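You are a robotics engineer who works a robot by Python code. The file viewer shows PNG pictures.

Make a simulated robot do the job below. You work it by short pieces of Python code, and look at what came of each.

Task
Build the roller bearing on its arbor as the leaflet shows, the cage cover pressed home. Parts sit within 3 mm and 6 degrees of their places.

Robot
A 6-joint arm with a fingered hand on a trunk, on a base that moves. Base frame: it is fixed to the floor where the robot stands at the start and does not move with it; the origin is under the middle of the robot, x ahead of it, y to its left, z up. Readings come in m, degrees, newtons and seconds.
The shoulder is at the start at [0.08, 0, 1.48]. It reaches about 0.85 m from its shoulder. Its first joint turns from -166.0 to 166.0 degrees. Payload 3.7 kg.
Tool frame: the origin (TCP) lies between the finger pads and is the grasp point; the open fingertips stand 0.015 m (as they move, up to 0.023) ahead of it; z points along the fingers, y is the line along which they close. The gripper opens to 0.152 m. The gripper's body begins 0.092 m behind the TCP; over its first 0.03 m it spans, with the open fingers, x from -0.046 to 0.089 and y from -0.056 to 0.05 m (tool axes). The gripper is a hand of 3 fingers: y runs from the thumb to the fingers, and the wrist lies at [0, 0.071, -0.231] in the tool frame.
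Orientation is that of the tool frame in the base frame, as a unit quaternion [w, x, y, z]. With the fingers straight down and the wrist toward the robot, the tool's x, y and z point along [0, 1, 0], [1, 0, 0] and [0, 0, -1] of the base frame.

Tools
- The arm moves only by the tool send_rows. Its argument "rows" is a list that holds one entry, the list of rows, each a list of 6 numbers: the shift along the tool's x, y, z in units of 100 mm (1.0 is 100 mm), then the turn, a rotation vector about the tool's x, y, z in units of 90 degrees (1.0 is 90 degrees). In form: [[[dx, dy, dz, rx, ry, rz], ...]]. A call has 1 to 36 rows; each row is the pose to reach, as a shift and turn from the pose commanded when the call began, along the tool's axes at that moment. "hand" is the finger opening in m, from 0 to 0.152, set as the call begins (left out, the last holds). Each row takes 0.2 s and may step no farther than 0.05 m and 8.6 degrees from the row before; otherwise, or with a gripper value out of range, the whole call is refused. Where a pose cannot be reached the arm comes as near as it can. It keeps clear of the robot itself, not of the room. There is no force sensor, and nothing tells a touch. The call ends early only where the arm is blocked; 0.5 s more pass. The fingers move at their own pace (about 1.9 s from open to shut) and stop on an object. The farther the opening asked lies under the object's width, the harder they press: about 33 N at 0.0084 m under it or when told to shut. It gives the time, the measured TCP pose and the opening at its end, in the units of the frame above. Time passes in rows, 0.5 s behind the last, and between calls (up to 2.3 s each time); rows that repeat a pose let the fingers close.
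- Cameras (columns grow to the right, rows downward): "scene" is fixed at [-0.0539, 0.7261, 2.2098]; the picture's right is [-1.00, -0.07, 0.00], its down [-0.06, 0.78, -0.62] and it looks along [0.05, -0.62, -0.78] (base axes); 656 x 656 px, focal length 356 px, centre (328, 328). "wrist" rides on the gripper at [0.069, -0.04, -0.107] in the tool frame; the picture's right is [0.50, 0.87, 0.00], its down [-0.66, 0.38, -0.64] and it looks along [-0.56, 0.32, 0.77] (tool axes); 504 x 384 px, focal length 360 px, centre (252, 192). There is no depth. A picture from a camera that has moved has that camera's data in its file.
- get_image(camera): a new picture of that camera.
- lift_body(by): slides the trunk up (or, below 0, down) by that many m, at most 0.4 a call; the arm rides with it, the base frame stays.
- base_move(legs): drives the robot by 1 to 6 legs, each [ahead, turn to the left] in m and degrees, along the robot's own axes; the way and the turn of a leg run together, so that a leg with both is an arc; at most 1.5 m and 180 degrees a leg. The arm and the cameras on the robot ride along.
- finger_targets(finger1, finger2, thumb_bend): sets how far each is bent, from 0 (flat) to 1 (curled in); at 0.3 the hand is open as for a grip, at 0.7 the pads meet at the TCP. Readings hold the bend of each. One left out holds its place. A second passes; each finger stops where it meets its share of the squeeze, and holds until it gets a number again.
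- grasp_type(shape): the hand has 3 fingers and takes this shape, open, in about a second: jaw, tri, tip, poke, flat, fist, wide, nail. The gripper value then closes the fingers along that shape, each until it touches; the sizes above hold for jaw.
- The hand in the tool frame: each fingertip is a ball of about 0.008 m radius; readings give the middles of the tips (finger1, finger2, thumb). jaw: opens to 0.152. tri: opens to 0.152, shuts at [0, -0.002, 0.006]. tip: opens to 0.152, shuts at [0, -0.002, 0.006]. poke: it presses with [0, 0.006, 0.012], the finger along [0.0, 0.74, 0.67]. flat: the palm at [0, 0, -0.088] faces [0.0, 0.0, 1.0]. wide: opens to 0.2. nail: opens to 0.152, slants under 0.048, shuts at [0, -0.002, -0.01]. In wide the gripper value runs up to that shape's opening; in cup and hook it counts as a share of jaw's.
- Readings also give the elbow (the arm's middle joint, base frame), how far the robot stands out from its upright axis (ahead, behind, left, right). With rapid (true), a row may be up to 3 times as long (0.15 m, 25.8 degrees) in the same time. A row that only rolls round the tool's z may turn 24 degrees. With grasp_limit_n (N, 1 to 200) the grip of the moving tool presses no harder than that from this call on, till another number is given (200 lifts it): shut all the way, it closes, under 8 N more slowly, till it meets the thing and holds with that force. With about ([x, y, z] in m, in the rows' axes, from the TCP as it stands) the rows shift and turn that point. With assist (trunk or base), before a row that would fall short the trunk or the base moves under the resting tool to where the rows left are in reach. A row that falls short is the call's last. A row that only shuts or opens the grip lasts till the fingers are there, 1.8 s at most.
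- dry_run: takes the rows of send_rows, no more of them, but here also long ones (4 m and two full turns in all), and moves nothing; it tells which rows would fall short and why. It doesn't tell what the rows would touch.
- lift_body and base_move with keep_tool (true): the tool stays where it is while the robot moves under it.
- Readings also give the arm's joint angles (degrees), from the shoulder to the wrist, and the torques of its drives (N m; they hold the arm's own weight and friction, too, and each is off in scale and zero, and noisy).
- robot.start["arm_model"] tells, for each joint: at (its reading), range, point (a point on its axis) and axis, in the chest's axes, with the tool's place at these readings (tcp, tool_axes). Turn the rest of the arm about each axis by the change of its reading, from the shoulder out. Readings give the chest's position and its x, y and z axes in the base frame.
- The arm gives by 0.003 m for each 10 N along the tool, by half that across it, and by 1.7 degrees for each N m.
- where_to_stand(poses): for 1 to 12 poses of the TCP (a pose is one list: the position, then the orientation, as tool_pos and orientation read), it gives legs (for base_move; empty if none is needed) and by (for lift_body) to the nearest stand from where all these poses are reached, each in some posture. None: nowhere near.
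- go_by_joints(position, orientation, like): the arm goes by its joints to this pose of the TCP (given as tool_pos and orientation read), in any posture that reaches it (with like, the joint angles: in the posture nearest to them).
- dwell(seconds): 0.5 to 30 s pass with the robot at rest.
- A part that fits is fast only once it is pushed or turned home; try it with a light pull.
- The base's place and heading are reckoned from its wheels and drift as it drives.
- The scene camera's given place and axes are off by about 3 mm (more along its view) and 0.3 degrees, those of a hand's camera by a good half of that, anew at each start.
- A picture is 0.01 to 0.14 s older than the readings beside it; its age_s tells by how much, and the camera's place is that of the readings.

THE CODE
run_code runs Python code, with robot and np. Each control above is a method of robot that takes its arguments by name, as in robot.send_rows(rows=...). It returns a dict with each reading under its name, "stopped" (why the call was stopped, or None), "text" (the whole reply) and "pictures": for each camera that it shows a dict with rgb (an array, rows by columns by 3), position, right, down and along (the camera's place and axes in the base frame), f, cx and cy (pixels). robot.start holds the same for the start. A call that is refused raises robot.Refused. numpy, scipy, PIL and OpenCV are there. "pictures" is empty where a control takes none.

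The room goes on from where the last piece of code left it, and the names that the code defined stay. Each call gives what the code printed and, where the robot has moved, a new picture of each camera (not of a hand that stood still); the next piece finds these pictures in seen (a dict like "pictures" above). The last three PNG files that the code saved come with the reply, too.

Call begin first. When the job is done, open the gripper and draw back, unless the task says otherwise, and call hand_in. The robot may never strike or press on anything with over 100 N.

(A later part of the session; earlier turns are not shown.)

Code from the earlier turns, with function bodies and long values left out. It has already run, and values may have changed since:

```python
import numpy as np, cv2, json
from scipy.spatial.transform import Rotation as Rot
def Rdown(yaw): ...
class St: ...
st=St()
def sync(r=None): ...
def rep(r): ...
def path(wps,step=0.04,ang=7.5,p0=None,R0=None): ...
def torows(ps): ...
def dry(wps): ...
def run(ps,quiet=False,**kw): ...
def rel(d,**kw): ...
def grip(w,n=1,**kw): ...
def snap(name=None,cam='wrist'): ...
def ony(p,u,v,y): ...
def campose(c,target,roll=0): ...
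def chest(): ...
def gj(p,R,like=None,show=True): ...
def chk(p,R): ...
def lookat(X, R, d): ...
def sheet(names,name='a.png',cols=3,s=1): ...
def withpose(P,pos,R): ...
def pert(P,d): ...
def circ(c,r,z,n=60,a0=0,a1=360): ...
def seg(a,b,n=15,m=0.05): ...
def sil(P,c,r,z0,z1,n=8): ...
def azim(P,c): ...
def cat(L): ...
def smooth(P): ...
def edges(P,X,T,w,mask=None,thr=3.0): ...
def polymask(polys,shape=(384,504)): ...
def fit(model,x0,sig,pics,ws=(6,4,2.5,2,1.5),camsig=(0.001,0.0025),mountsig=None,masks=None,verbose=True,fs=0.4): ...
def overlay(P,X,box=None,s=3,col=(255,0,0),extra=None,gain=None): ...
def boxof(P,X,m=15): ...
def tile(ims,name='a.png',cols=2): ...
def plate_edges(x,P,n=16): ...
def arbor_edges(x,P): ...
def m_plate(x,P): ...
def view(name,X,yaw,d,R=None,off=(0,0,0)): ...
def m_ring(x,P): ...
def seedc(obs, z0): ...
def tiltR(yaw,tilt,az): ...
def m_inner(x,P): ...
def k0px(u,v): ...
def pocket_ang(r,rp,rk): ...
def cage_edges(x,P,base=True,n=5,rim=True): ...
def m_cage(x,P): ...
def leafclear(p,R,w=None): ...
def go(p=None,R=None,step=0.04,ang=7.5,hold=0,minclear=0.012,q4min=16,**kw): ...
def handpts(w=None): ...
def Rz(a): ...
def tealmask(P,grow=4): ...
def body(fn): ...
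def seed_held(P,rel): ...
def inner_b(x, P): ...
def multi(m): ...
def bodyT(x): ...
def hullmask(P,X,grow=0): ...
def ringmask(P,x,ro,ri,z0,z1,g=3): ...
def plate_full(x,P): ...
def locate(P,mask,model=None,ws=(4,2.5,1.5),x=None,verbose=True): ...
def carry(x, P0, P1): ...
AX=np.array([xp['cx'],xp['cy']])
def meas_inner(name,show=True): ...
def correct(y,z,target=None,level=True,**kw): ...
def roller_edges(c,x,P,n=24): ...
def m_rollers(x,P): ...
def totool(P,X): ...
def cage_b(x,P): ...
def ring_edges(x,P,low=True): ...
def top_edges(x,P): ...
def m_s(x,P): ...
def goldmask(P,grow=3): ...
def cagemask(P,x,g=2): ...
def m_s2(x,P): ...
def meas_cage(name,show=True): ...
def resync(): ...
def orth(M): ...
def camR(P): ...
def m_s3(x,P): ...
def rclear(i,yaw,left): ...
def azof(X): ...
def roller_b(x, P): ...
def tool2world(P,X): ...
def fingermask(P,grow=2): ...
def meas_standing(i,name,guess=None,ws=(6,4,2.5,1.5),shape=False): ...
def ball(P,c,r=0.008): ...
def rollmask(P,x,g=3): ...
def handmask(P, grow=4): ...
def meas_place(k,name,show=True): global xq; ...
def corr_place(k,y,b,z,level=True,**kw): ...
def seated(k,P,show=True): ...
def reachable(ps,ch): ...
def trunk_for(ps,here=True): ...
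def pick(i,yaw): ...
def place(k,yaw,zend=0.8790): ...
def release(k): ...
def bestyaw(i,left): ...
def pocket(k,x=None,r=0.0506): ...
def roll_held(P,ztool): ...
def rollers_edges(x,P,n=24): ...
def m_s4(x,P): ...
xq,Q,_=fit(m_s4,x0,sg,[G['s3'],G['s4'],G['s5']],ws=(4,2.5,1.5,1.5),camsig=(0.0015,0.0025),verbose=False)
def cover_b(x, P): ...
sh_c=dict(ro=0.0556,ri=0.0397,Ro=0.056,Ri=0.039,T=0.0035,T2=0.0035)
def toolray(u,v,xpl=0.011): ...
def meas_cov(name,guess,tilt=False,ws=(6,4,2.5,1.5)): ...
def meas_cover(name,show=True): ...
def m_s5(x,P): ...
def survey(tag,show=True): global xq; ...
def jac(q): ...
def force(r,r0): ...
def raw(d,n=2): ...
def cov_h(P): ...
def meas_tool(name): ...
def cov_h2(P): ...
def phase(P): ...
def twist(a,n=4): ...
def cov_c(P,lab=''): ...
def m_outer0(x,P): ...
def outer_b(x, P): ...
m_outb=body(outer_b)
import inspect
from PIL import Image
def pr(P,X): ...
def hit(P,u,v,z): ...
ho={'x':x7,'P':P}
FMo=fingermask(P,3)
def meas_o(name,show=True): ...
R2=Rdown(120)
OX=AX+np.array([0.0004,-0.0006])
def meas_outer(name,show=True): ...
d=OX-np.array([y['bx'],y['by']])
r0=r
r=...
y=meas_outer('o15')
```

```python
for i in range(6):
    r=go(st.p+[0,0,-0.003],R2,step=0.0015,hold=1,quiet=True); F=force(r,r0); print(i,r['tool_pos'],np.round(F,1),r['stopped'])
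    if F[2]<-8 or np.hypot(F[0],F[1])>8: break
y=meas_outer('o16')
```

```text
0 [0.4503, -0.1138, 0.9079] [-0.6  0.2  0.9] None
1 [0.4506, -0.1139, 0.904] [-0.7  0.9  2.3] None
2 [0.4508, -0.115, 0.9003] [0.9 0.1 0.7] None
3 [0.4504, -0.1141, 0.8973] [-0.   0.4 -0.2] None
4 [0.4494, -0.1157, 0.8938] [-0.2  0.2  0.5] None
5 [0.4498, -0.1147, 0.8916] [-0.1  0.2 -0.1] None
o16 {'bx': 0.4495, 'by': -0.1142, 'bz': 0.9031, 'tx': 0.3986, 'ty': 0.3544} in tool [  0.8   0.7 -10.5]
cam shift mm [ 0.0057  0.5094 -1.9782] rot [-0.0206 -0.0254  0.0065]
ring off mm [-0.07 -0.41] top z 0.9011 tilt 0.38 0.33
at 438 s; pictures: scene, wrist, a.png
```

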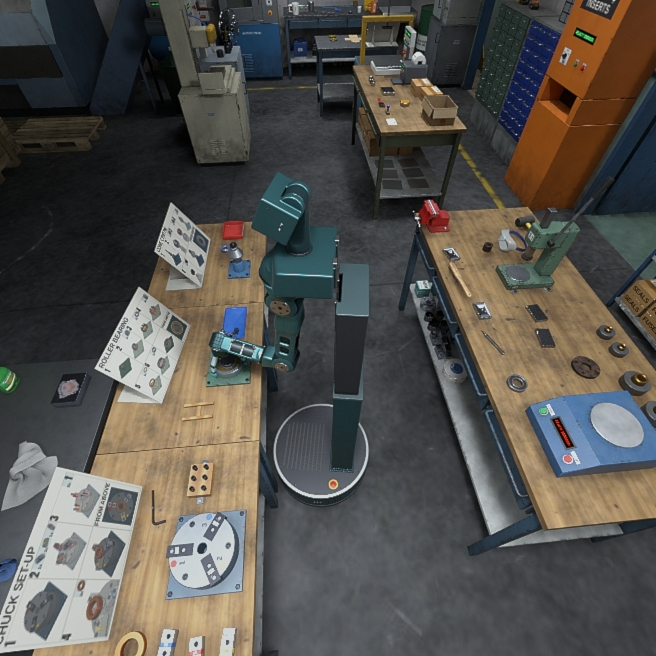

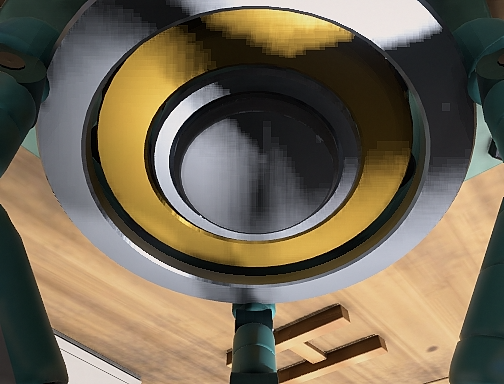

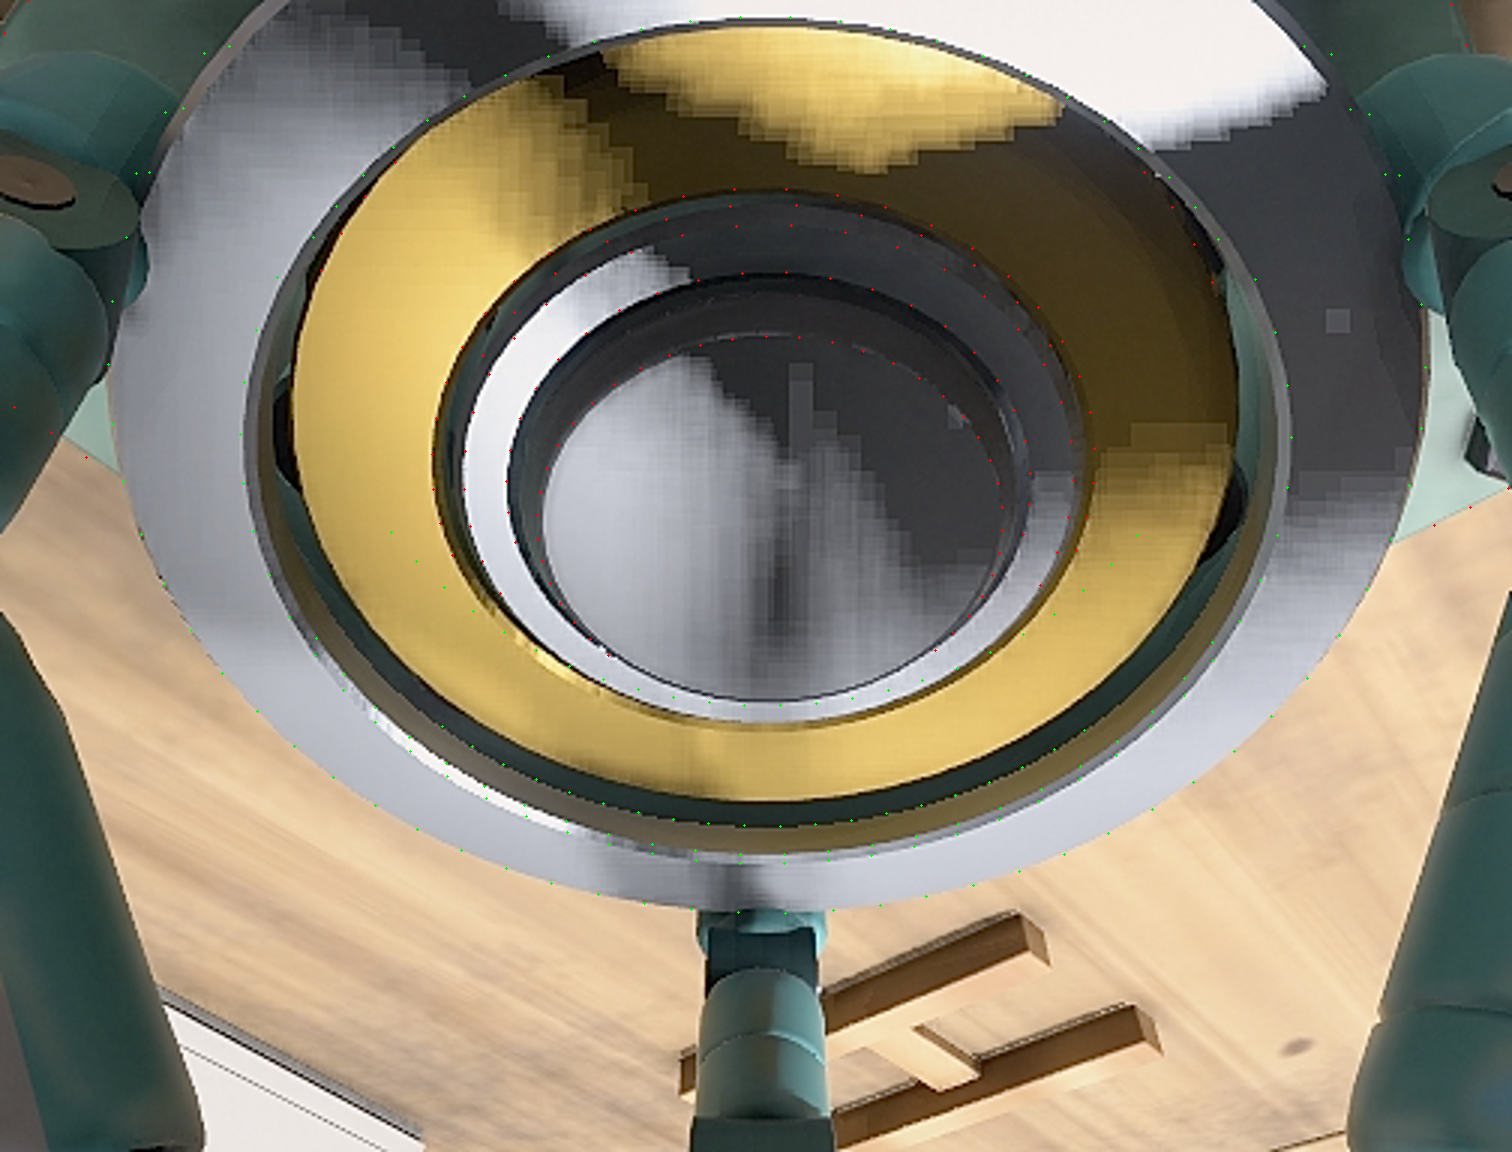

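```python
z0=st.p[2]
for i in range(9):
    r=go(st.p+[0,0.0001 if i<3 else 0,-0.0018],R2,step=0.001,hold=1,quiet=True); F=force(r,r0); print(i,round((z0-st.p[2])*1e3,1),r['tool_pos'],np.round(F,1),r['stopped'])
    if F[2]<-13 or np.hypot(F[0],F[1])>8: break
y=meas_outer('o17')
```

```text
0 1.8 [0.4509, -0.1146, 0.8908] [ 0.4  0.4 -0.2] None
1 3.6 [0.4502, -0.1142, 0.8899] [-0.3  0.2  0.8] None
2 5.4 [0.4498, -0.1146, 0.8864] [-0.5  0.3  1.7] None
3 7.2 [0.4512, -0.1147, 0.8864] [1.  2.  0.7] None
4 9.0 [0.4509, -0.1142, 0.8839] [-0.1  2.  -0.6] None
5 10.8 [0.451, -0.1142, 0.8836] [ 1.9  1.3 -5.6] None
6 12.6 [0.451, -0.1143, 0.8834] [  1.9   0.2 -10.8] None
7 14.4 [0.4507, -0.1147, 0.8836] [  0.7   1.5 -16.1] None
o17 {'bx': 0.4494, 'by': -0.113, 'bz': 0.895, 'tx': 0.5904, 'ty': 0.0001} in tool [  0.9   0.8 -10.8]
cam shift mm [-0.0019 -0.7032 -2.2938] rot [-0.0638 -0.0623  0.0231]
ring off mm [-0.14 -0.4 ] top z 0.8927 tilt 0.53 -0.06
at 447 s; pictures: scene, wrist, a.png
```

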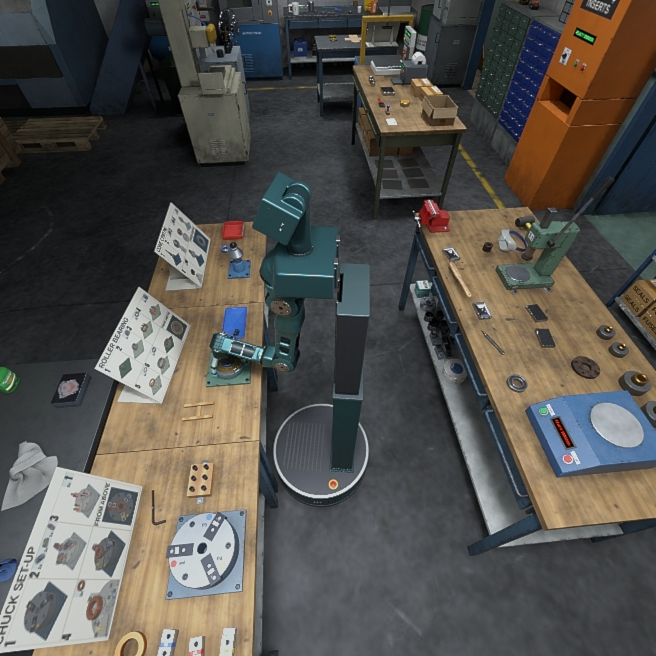

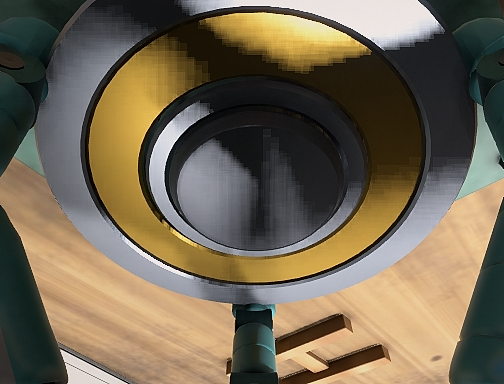

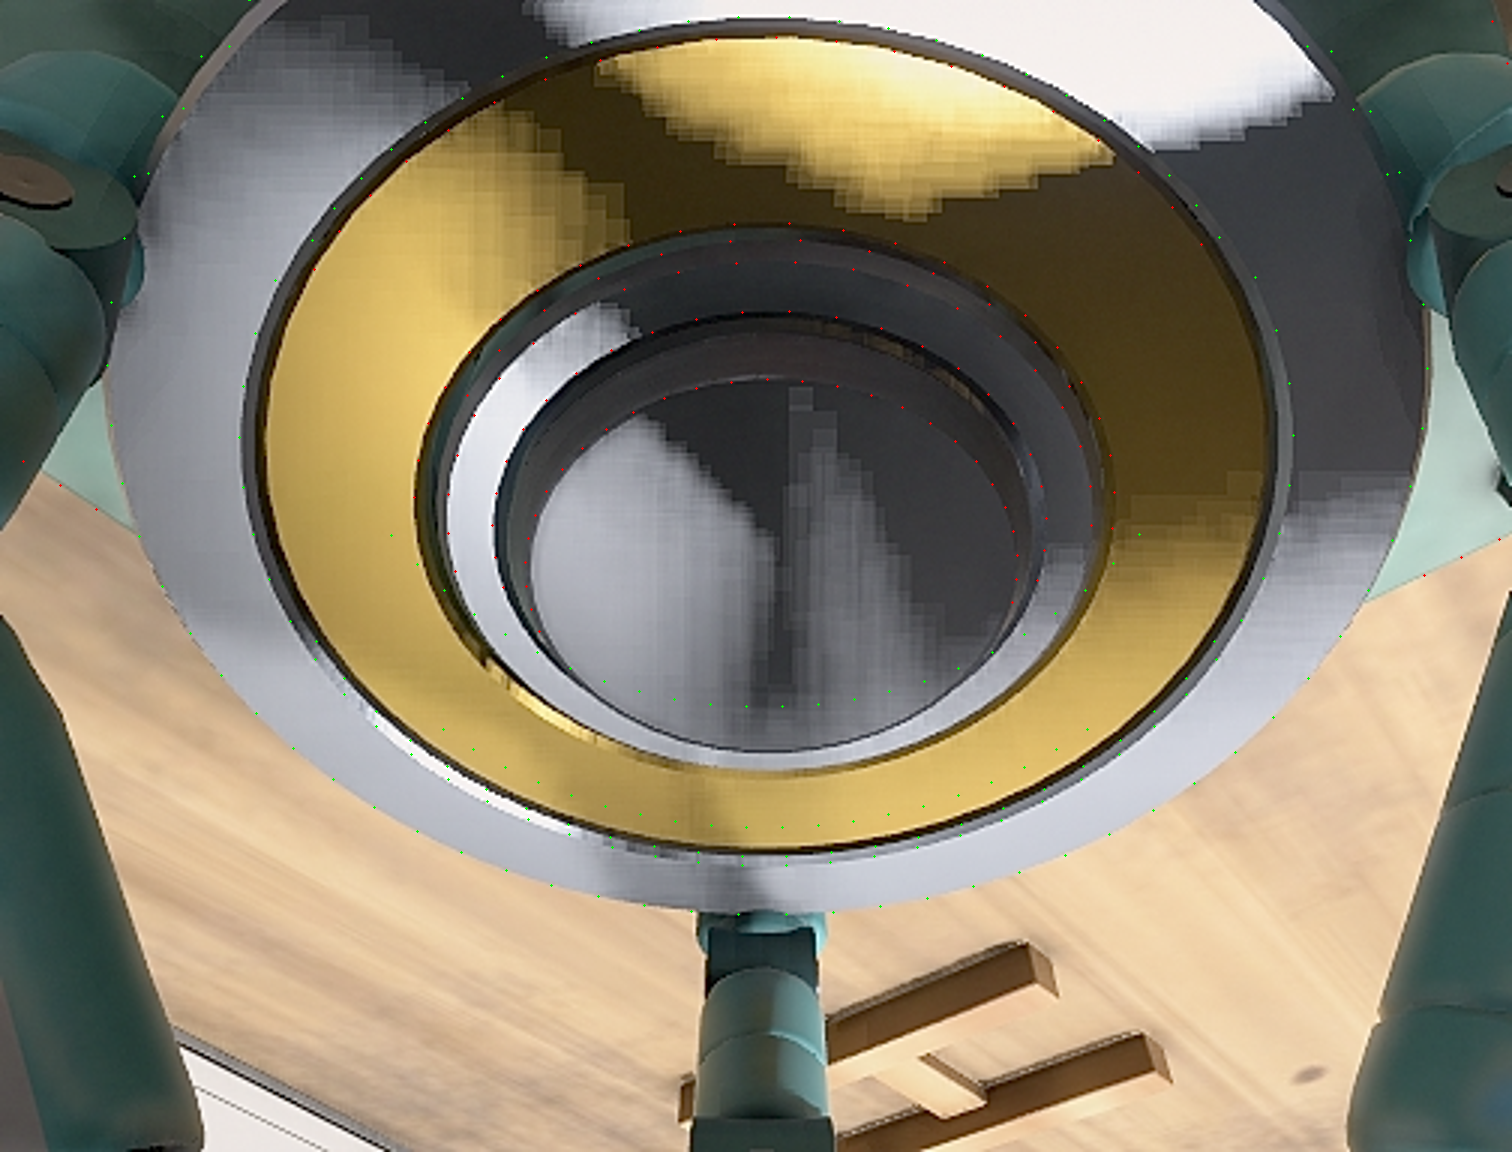

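```python
r=go(st.p+[0,0,0.001],R2,hold=1,quiet=True); print(force(r,r0))
r=grip(0.168,3); print(r['opening'],r['fingertips'])
r=go(st.p+[0,0,0.065],R2,step=0.01,hold=2)
P=snap('f0')
tile([overlay(P,np.zeros((1,3))+[0,0,0],s=2.5,gain=0.7)],cols=1)
```

```text
[ -0.9386   2.433  -12.0186]
t 453.5 pos [ 0.451  -0.114   0.8796] err mm [ 0.4 -1.3  1.1] rot err [-0.03  0.11 -0.09] open 0.1636 q [10.0, 0.1, 0.0, 97.9, -31.2, -72.5, -127.2]  
0.1636 [[0.0799, 0.0465, 0.0012], [-0.0796, 0.0454, 0.0027], [-0.0005, -0.0926, 0.0025]]
t 455.4 pos [ 0.4505 -0.1144  0.9425] err mm [-0.1 -1.7 -1. ] rot err [-0.03  0.11 -0.09] open 0.1636 q [10.1, 1.5, 0.0, 110.4, -29.7, -84.4, -134.5]
at 455 s; pictures: scene, wrist, a.png
```

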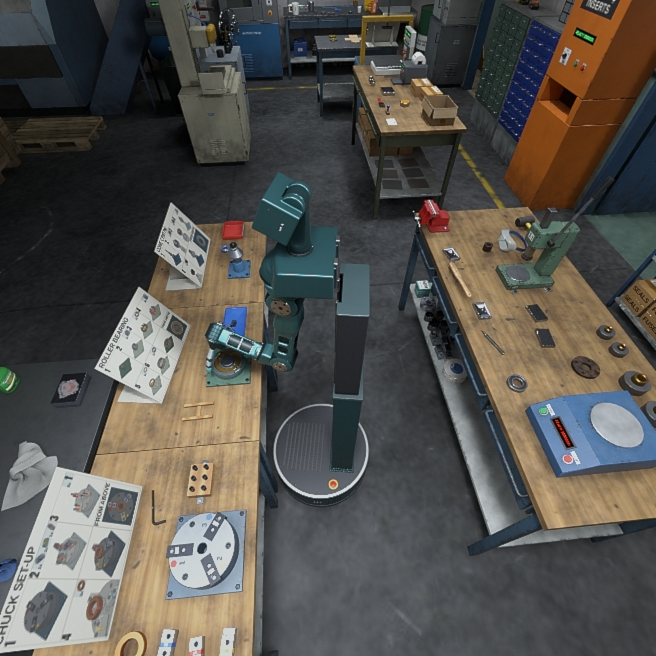

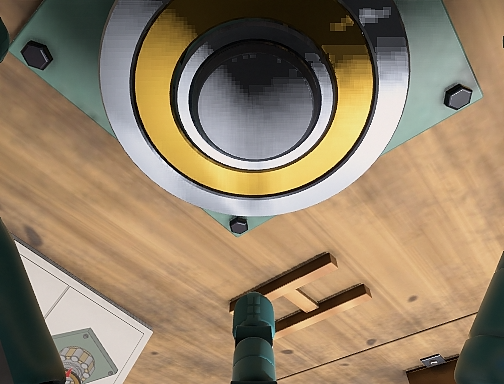

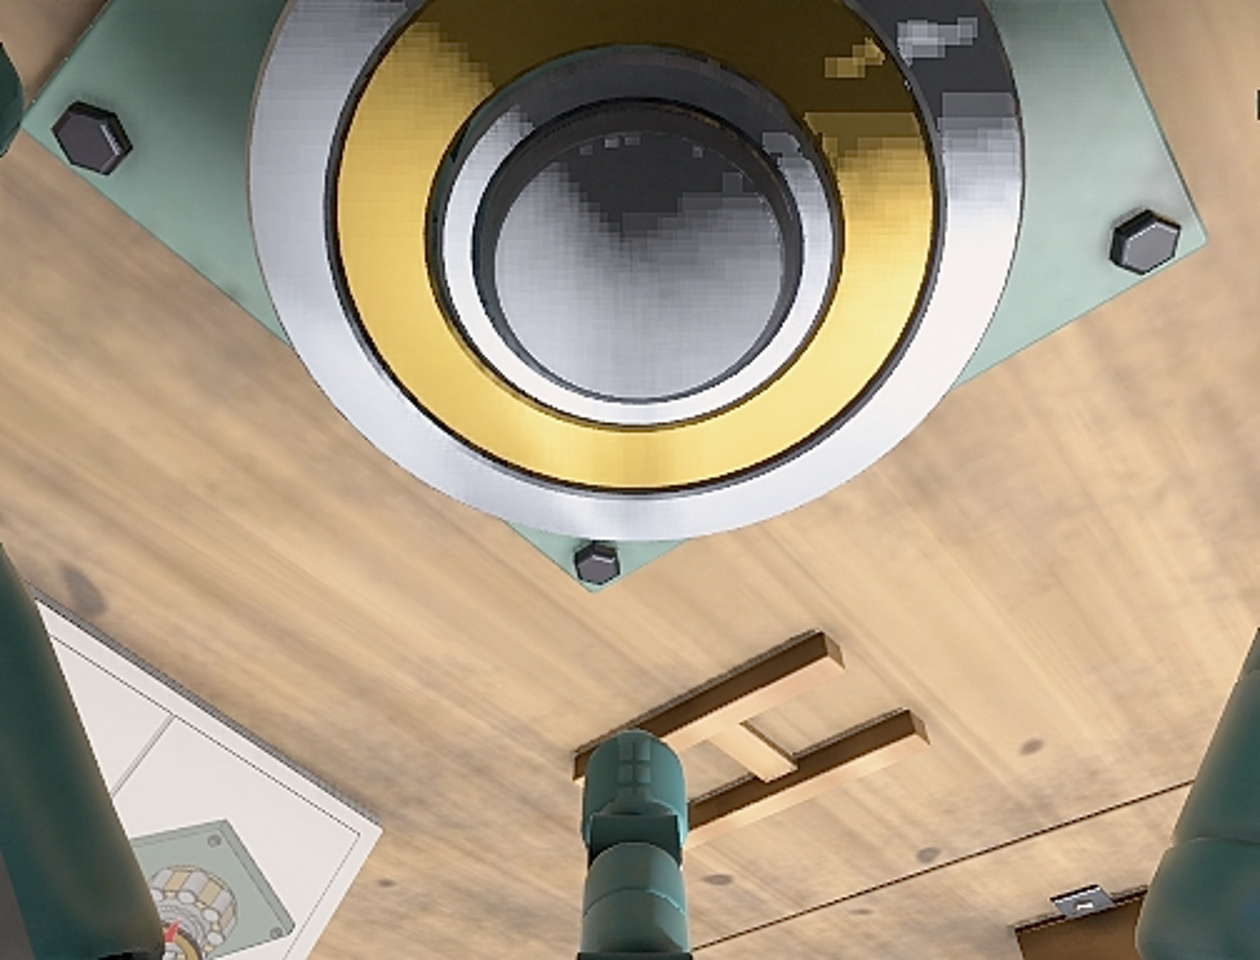

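```python
resync(); Ps=[]
for n,(yaw,d) in enumerate(((140,0.225),(110,0.225),(80,0.23))):
    R=Rdown(yaw); go(lookat([*AX,0.885],R,d),R,hold=4,hand=0.152,quiet=True); Ps.append(snap(f'fin{n}')); print(st.last['tool_pos'])
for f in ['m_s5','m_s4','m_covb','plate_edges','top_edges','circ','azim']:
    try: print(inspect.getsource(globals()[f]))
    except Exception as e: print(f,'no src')
print({k:round(float(v),4) for k,v in xq.items()})
tile([overlay(P,np.zeros((1,3)),s=1.8,gain=0.7) for P in Ps],cols=2)
```

```text
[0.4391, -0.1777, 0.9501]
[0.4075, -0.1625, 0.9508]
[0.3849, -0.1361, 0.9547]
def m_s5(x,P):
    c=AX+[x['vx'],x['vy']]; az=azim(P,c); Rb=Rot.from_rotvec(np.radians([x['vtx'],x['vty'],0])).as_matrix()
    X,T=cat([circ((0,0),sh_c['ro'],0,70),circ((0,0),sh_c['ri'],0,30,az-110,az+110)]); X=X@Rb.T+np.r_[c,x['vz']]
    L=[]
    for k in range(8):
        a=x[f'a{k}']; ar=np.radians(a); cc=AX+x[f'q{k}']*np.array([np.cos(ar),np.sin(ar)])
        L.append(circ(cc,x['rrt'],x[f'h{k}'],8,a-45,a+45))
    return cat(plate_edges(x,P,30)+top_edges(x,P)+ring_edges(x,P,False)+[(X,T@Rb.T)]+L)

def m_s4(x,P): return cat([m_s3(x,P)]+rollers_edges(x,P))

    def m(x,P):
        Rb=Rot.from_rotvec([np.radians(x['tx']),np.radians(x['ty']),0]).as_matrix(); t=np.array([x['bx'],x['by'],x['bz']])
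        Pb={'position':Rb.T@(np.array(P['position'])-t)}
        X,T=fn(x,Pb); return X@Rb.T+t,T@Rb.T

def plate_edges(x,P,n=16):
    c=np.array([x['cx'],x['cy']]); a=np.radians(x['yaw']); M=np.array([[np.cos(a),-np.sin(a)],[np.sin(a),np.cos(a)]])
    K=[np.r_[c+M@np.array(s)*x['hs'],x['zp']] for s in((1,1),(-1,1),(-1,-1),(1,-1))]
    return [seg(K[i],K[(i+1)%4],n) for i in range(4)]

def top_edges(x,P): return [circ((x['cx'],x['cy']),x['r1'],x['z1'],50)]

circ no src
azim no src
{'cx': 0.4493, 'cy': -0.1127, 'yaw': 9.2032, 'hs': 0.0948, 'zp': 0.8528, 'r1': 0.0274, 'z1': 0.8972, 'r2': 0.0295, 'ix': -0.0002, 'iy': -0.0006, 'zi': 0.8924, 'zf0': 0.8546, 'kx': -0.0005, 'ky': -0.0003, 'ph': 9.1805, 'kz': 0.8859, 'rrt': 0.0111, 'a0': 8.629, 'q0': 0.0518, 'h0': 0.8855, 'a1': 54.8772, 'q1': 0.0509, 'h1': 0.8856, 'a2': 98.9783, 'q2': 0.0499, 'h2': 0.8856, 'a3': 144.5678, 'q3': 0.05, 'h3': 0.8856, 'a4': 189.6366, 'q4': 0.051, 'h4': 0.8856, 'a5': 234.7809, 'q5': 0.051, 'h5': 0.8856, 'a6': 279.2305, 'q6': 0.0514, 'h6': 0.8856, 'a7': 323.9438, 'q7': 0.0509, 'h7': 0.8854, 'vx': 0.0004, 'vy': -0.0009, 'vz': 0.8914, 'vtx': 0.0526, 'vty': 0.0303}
at 460 s; pictures: scene, wrist, a.png
```

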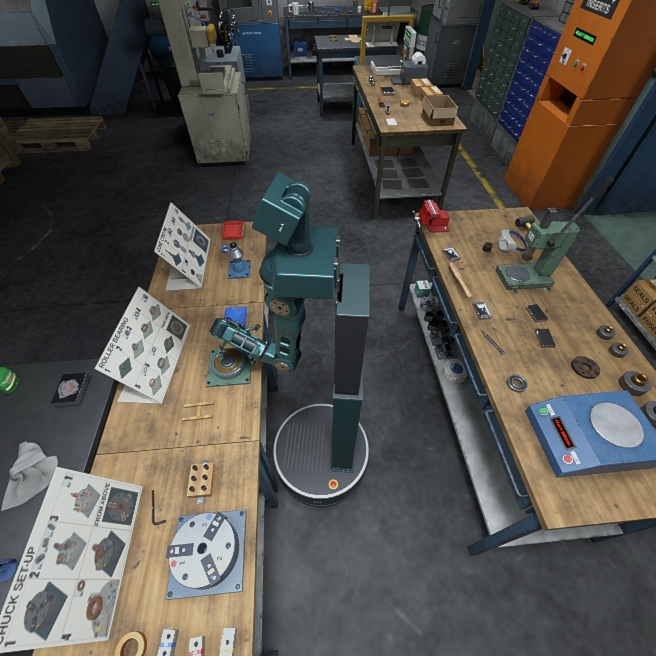

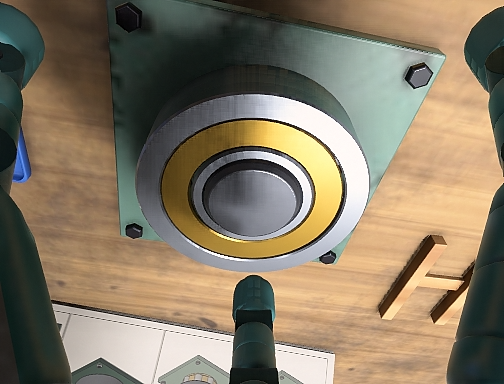

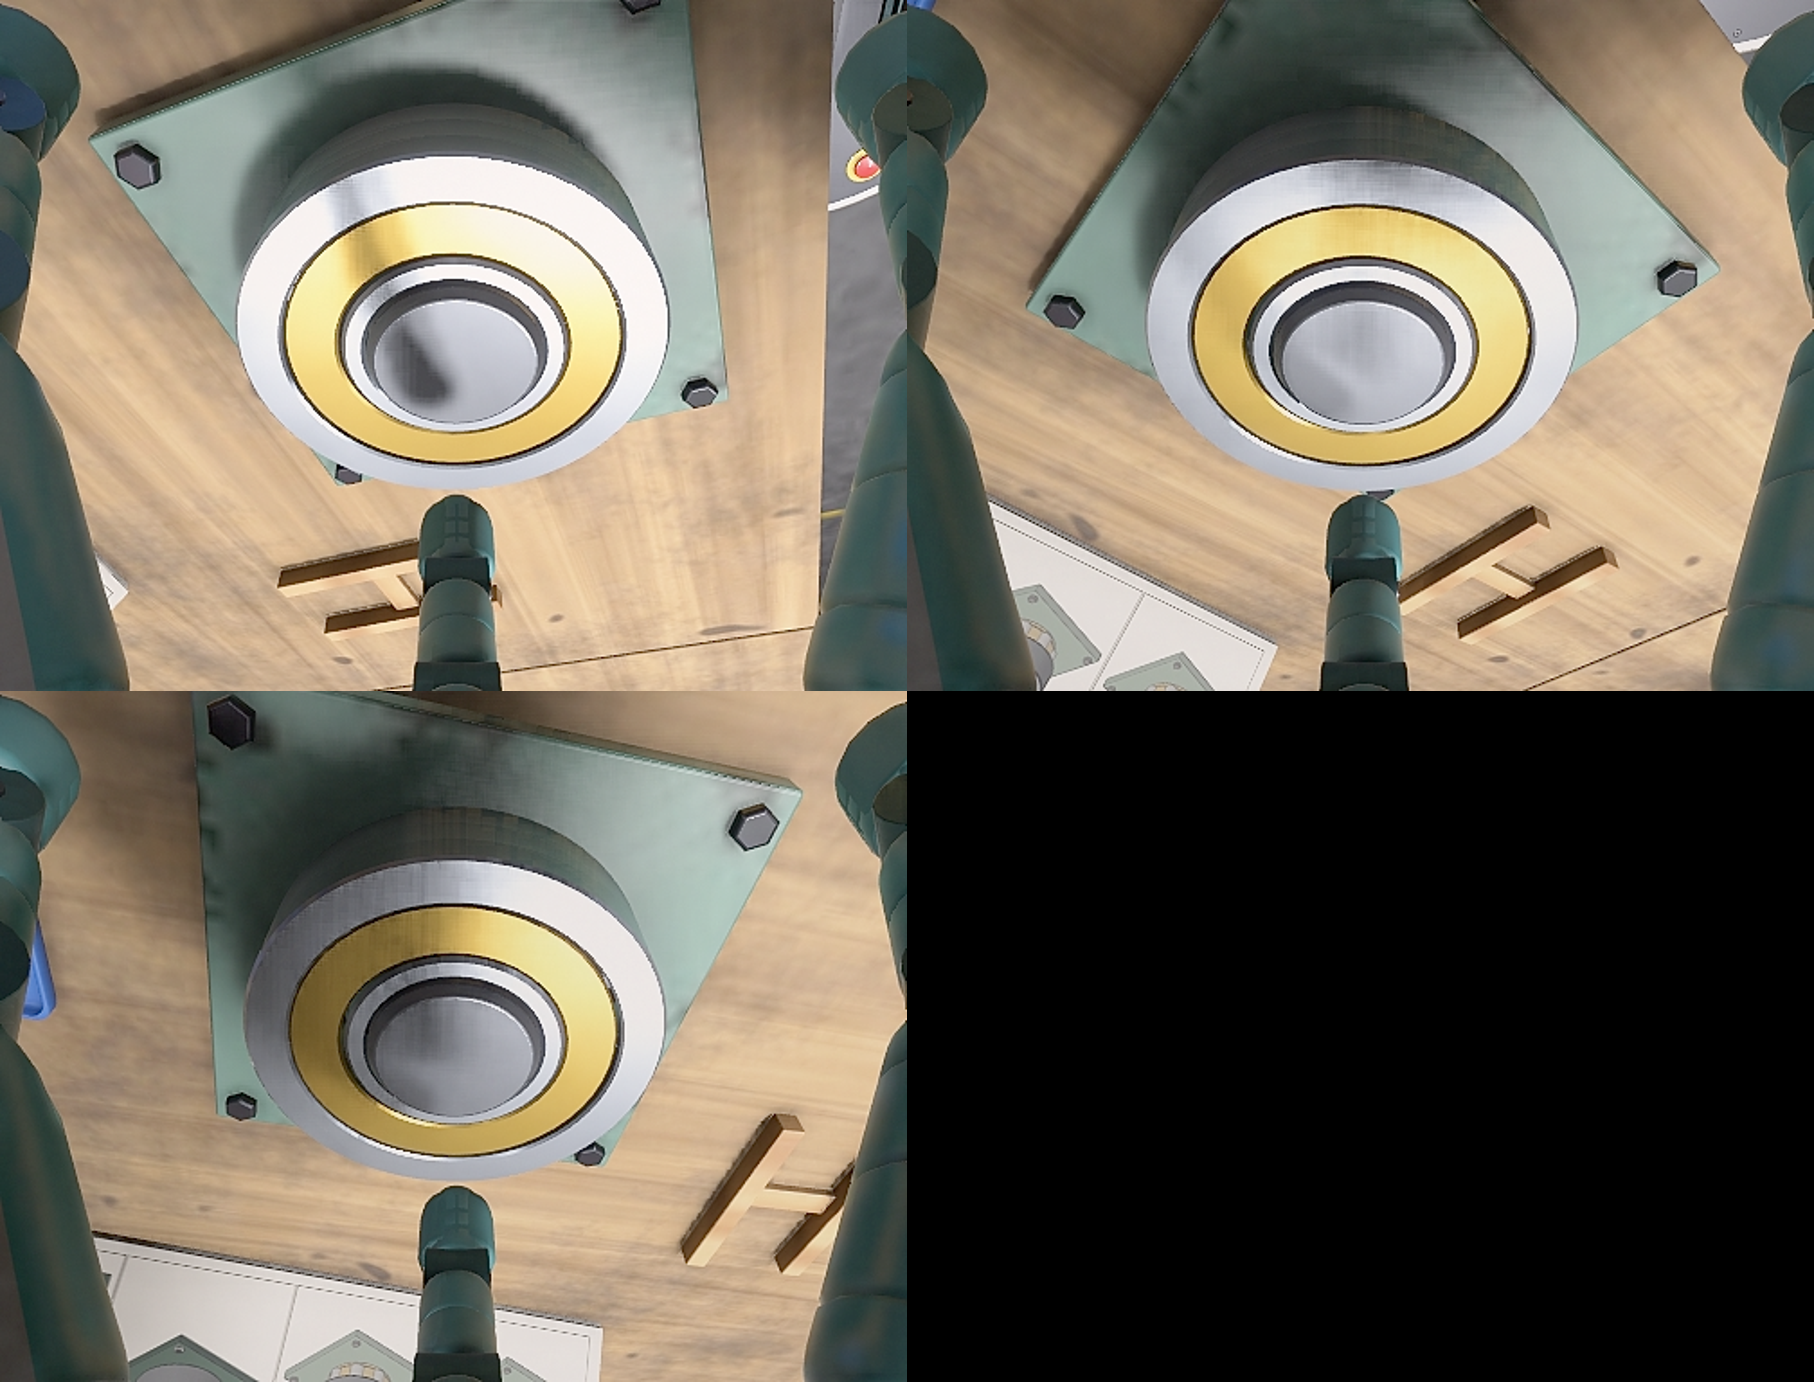

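```python
def m_fin(x,P):
    c=AX+[x['vx'],x['vy']]; az=azim(P,c); Rb=Rot.from_rotvec(np.radians([x['vtx'],x['vty'],0])).as_matrix()
    X,T=cat([circ((0,0),sh_c['ro'],0,50,az+60,az+300),circ((0,0),sh_c['ri'],0,30,az-110,az+110)]); X=X@Rb.T+np.r_[c,x['vz']]
    Ro=Rot.from_rotvec(np.radians([x['otx'],x['oty'],0])).as_matrix()
    Xo,To=cat([circ((0,0),0.0708,0,30,az-70,az+70),circ((0,0),0.0718,-0.001,40,az+80,az+280),circ((0,0),0.0579,0,30,az-90,az+90)]); Xo=Xo@Ro.T+np.r_[AX+[x['ox'],x['oy']],x['oz']]
    Xp,Tp=cat(plate_edges(x,P,30)); uv=pr(P,Xp); hm=hullmask(P,np.vstack([circ(AX,0.072,0.8927,48)[0],circ(AX,0.072,0.853,48)[0]]),3)
    return cat([(Xp,Tp)]+top_edges(x,P)+ring_edges(x,P,False)+[(X,T@Rb.T),(Xo,To@Ro.T)])
xf=dict(xq,ox=0.0003,oy=-0.0009,oz=0.8927,otx=0,oty=0)
sg=dict(vx=.001,vy=.001,vz=.002,vtx=1,vty=1,ix=.001,iy=.001,zi=.002,ox=.001,oy=.001,oz=.002,otx=1,oty=1)
xf,Q,_=fit(m_fin,xf,sg,Ps,ws=(4,2.5,1.5,1.5),camsig=(0.0015,0.0025),verbose=False)
print({k:round(float(xf[k]),4) for k in sg})
tile([overlay(P,m_fin(xf,P)[0],(110,40,400,290),s=3,gain=0.7) for P in (Q[0],Q[2])],'a.png')
```

```text
{'vx': 0.0002, 'vy': -0.0011, 'vz': 0.892, 'vtx': 0.0141, 'vty': -0.4345, 'ix': -0.0002, 'iy': -0.0007, 'zi': 0.8925, 'ox': 0.0005, 'oy': -0.0004, 'oz': 0.8925, 'otx': 0.4316, 'oty': -0.1486}
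at 460 s; pictures: a.png
```

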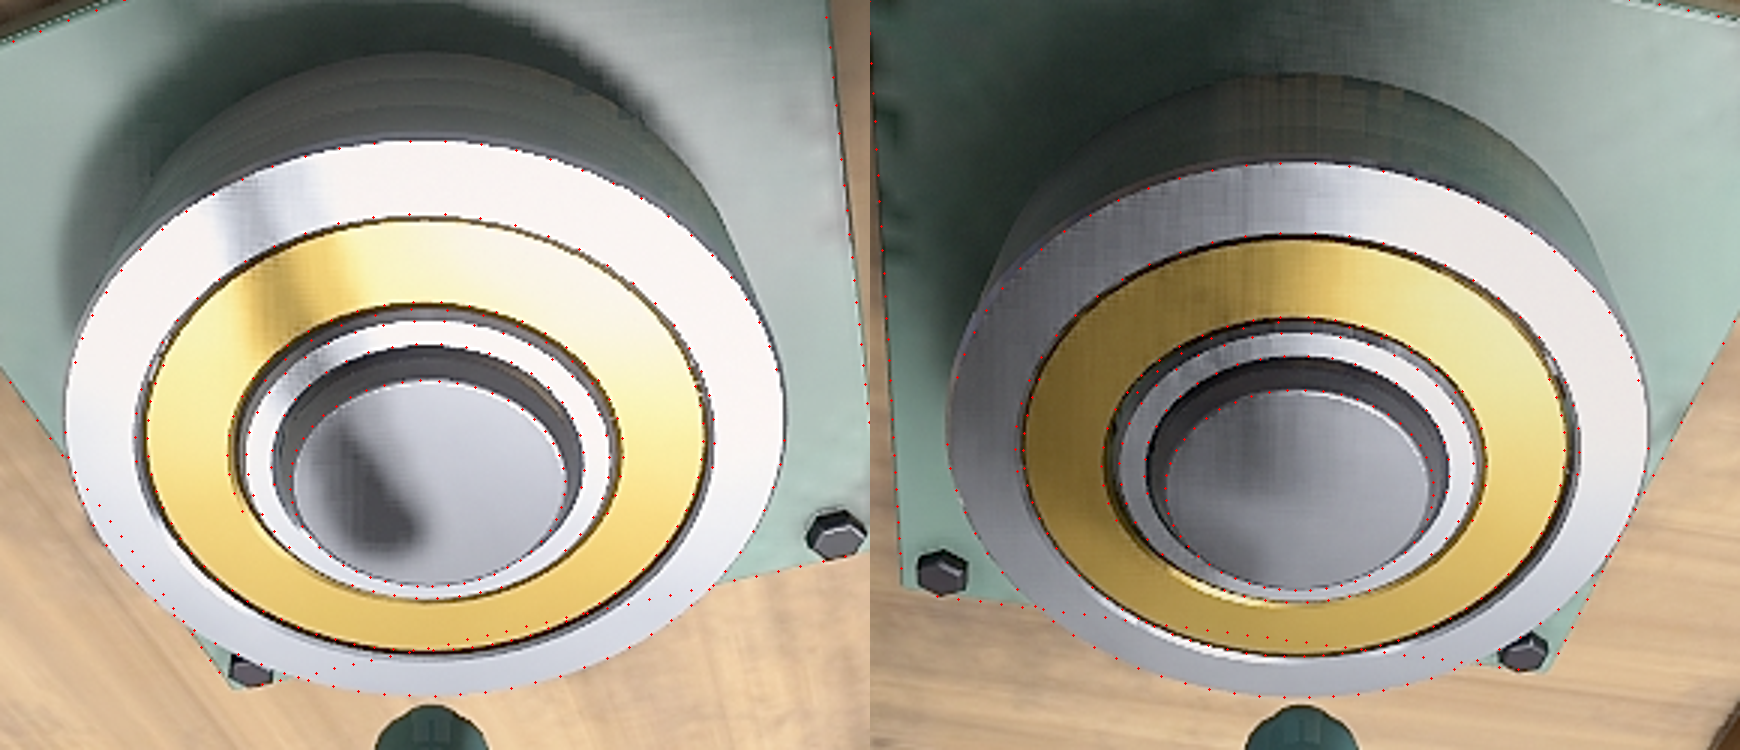

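```python
resync()
Rf=Rdown(100)
r=go([0.385,-0.15,1.06],Rf,step=0.02,hold=3,hand=0.152)
r=robot.dwell(seconds=2.0); st.last=r
print(r['text'])
S=snap('send',cam='scene'); P=snap('fend')
uv=pr(S,[0.52,-0.05,0.85])[0]
Image.fromarray(S['rgb']).crop((int(uv[0]-130),int(uv[1]-130),int(uv[0]+130),int(uv[1]+130))).resize((1100,1100),Image.BICUBIC).save('a.png')
S0=robot.start['pictures']['scene']
Image.fromarray(S0['rgb']).crop((int(uv[0]-130),int(uv[1]-130),int(uv[0]+130),int(uv[1]+130))).resize((1100,1100),Image.BICUBIC).save('b.png')
```

```text
t 462.2 pos [ 0.3843 -0.1499  1.0613] err mm [-0.7  0.1  1.3] rot err [-0.21 -0.25  0.33] open 0.1522 q [17.6, 5.6, 0.0, 134.4, -38.1, -112.9, -141.8]  
time_s: 464.2
tool_pos: [0.3843, -0.1499, 1.0611]
orientation: [0.002, -0.09, 0.996, -0.001]
opening: 0.1522
shape: wide
bend: [0.3, 0.3, 0.3]
fingertips: [[0.0735, 0.0422, 0.0071], [-0.0734, 0.0421, 0.0066], [0.0002, -0.0848, 0.0057]]
joint angles: [17.6, 5.6, 0.0, 134.4, -38.1, -112.9, -141.7]
joint torques: [-0.46, 6.95, -0.64, 4.58, -0.4, 0.45, -0.07]
elbow: [0.1854, -0.0213, 1.1126]
trunk travel left (down, up): [-0.812, 0.028]
robot x, y, heading: [0.0396, -0.001, -0.0]
stands out: [0.421, 0.268, 0.304, 0.304]
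chest position: [0.0398, 0.0003, 1.4494]
chest axes: [[1.0, 0.0002, 0.0], [-0.0002, 1.0, 0.0], [0.0, 0.0, 1.0]]
at 464 s; pictures: scene, wrist, a.png, b.png
```

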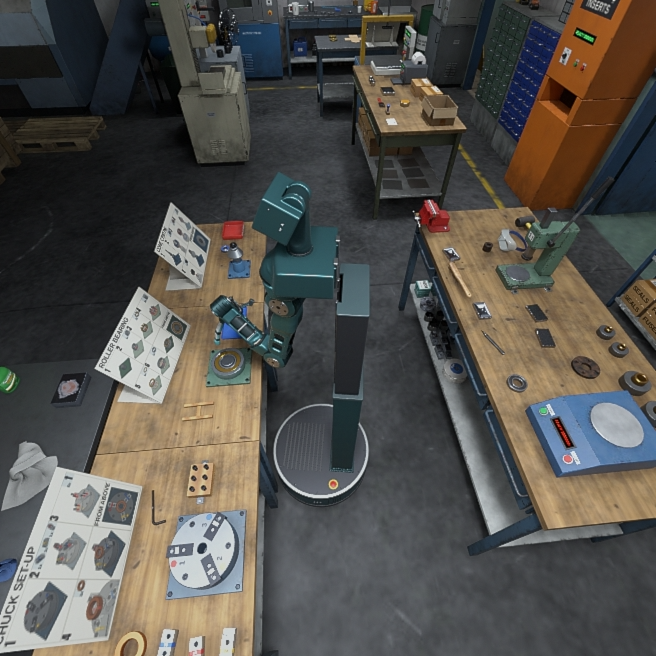

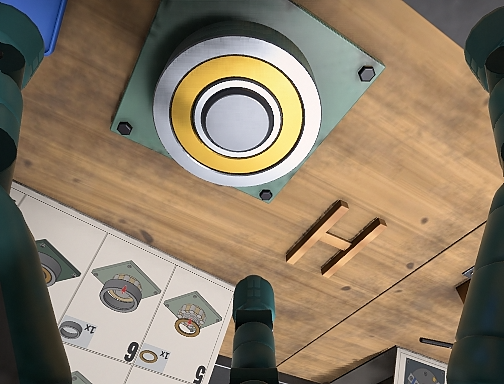

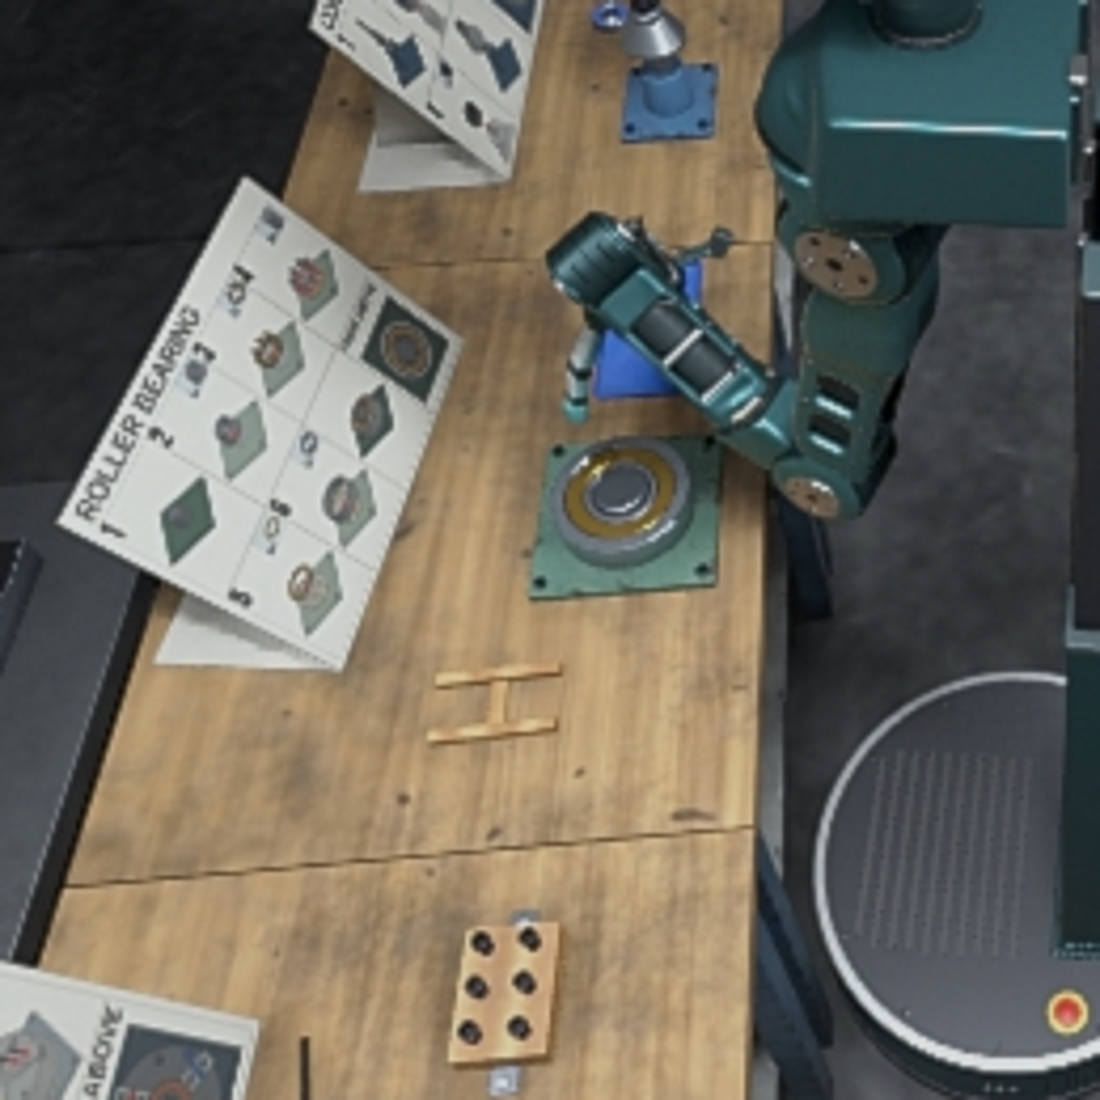

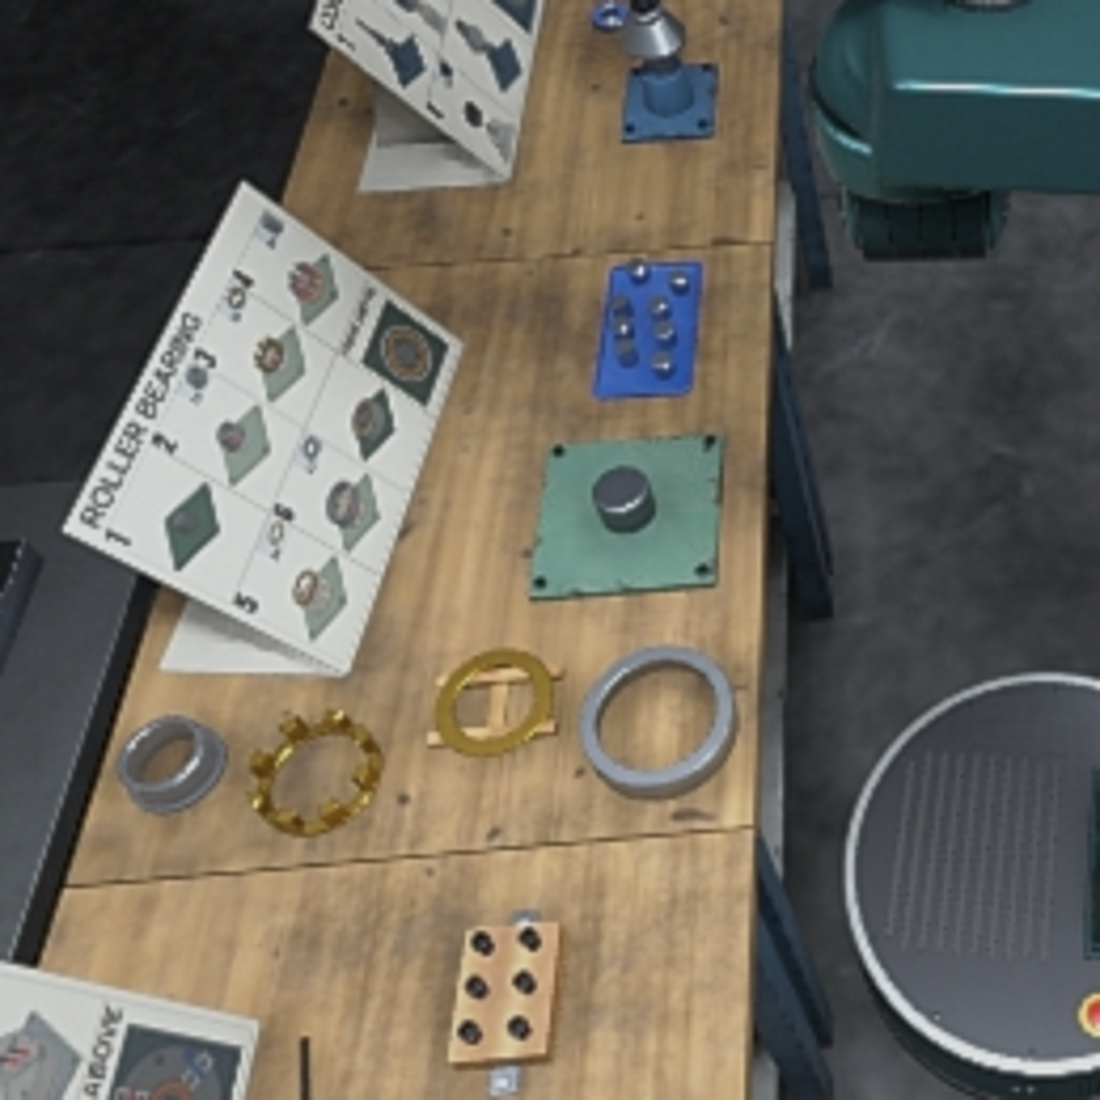

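Request:
hand_in()

```text
Handed in.
```

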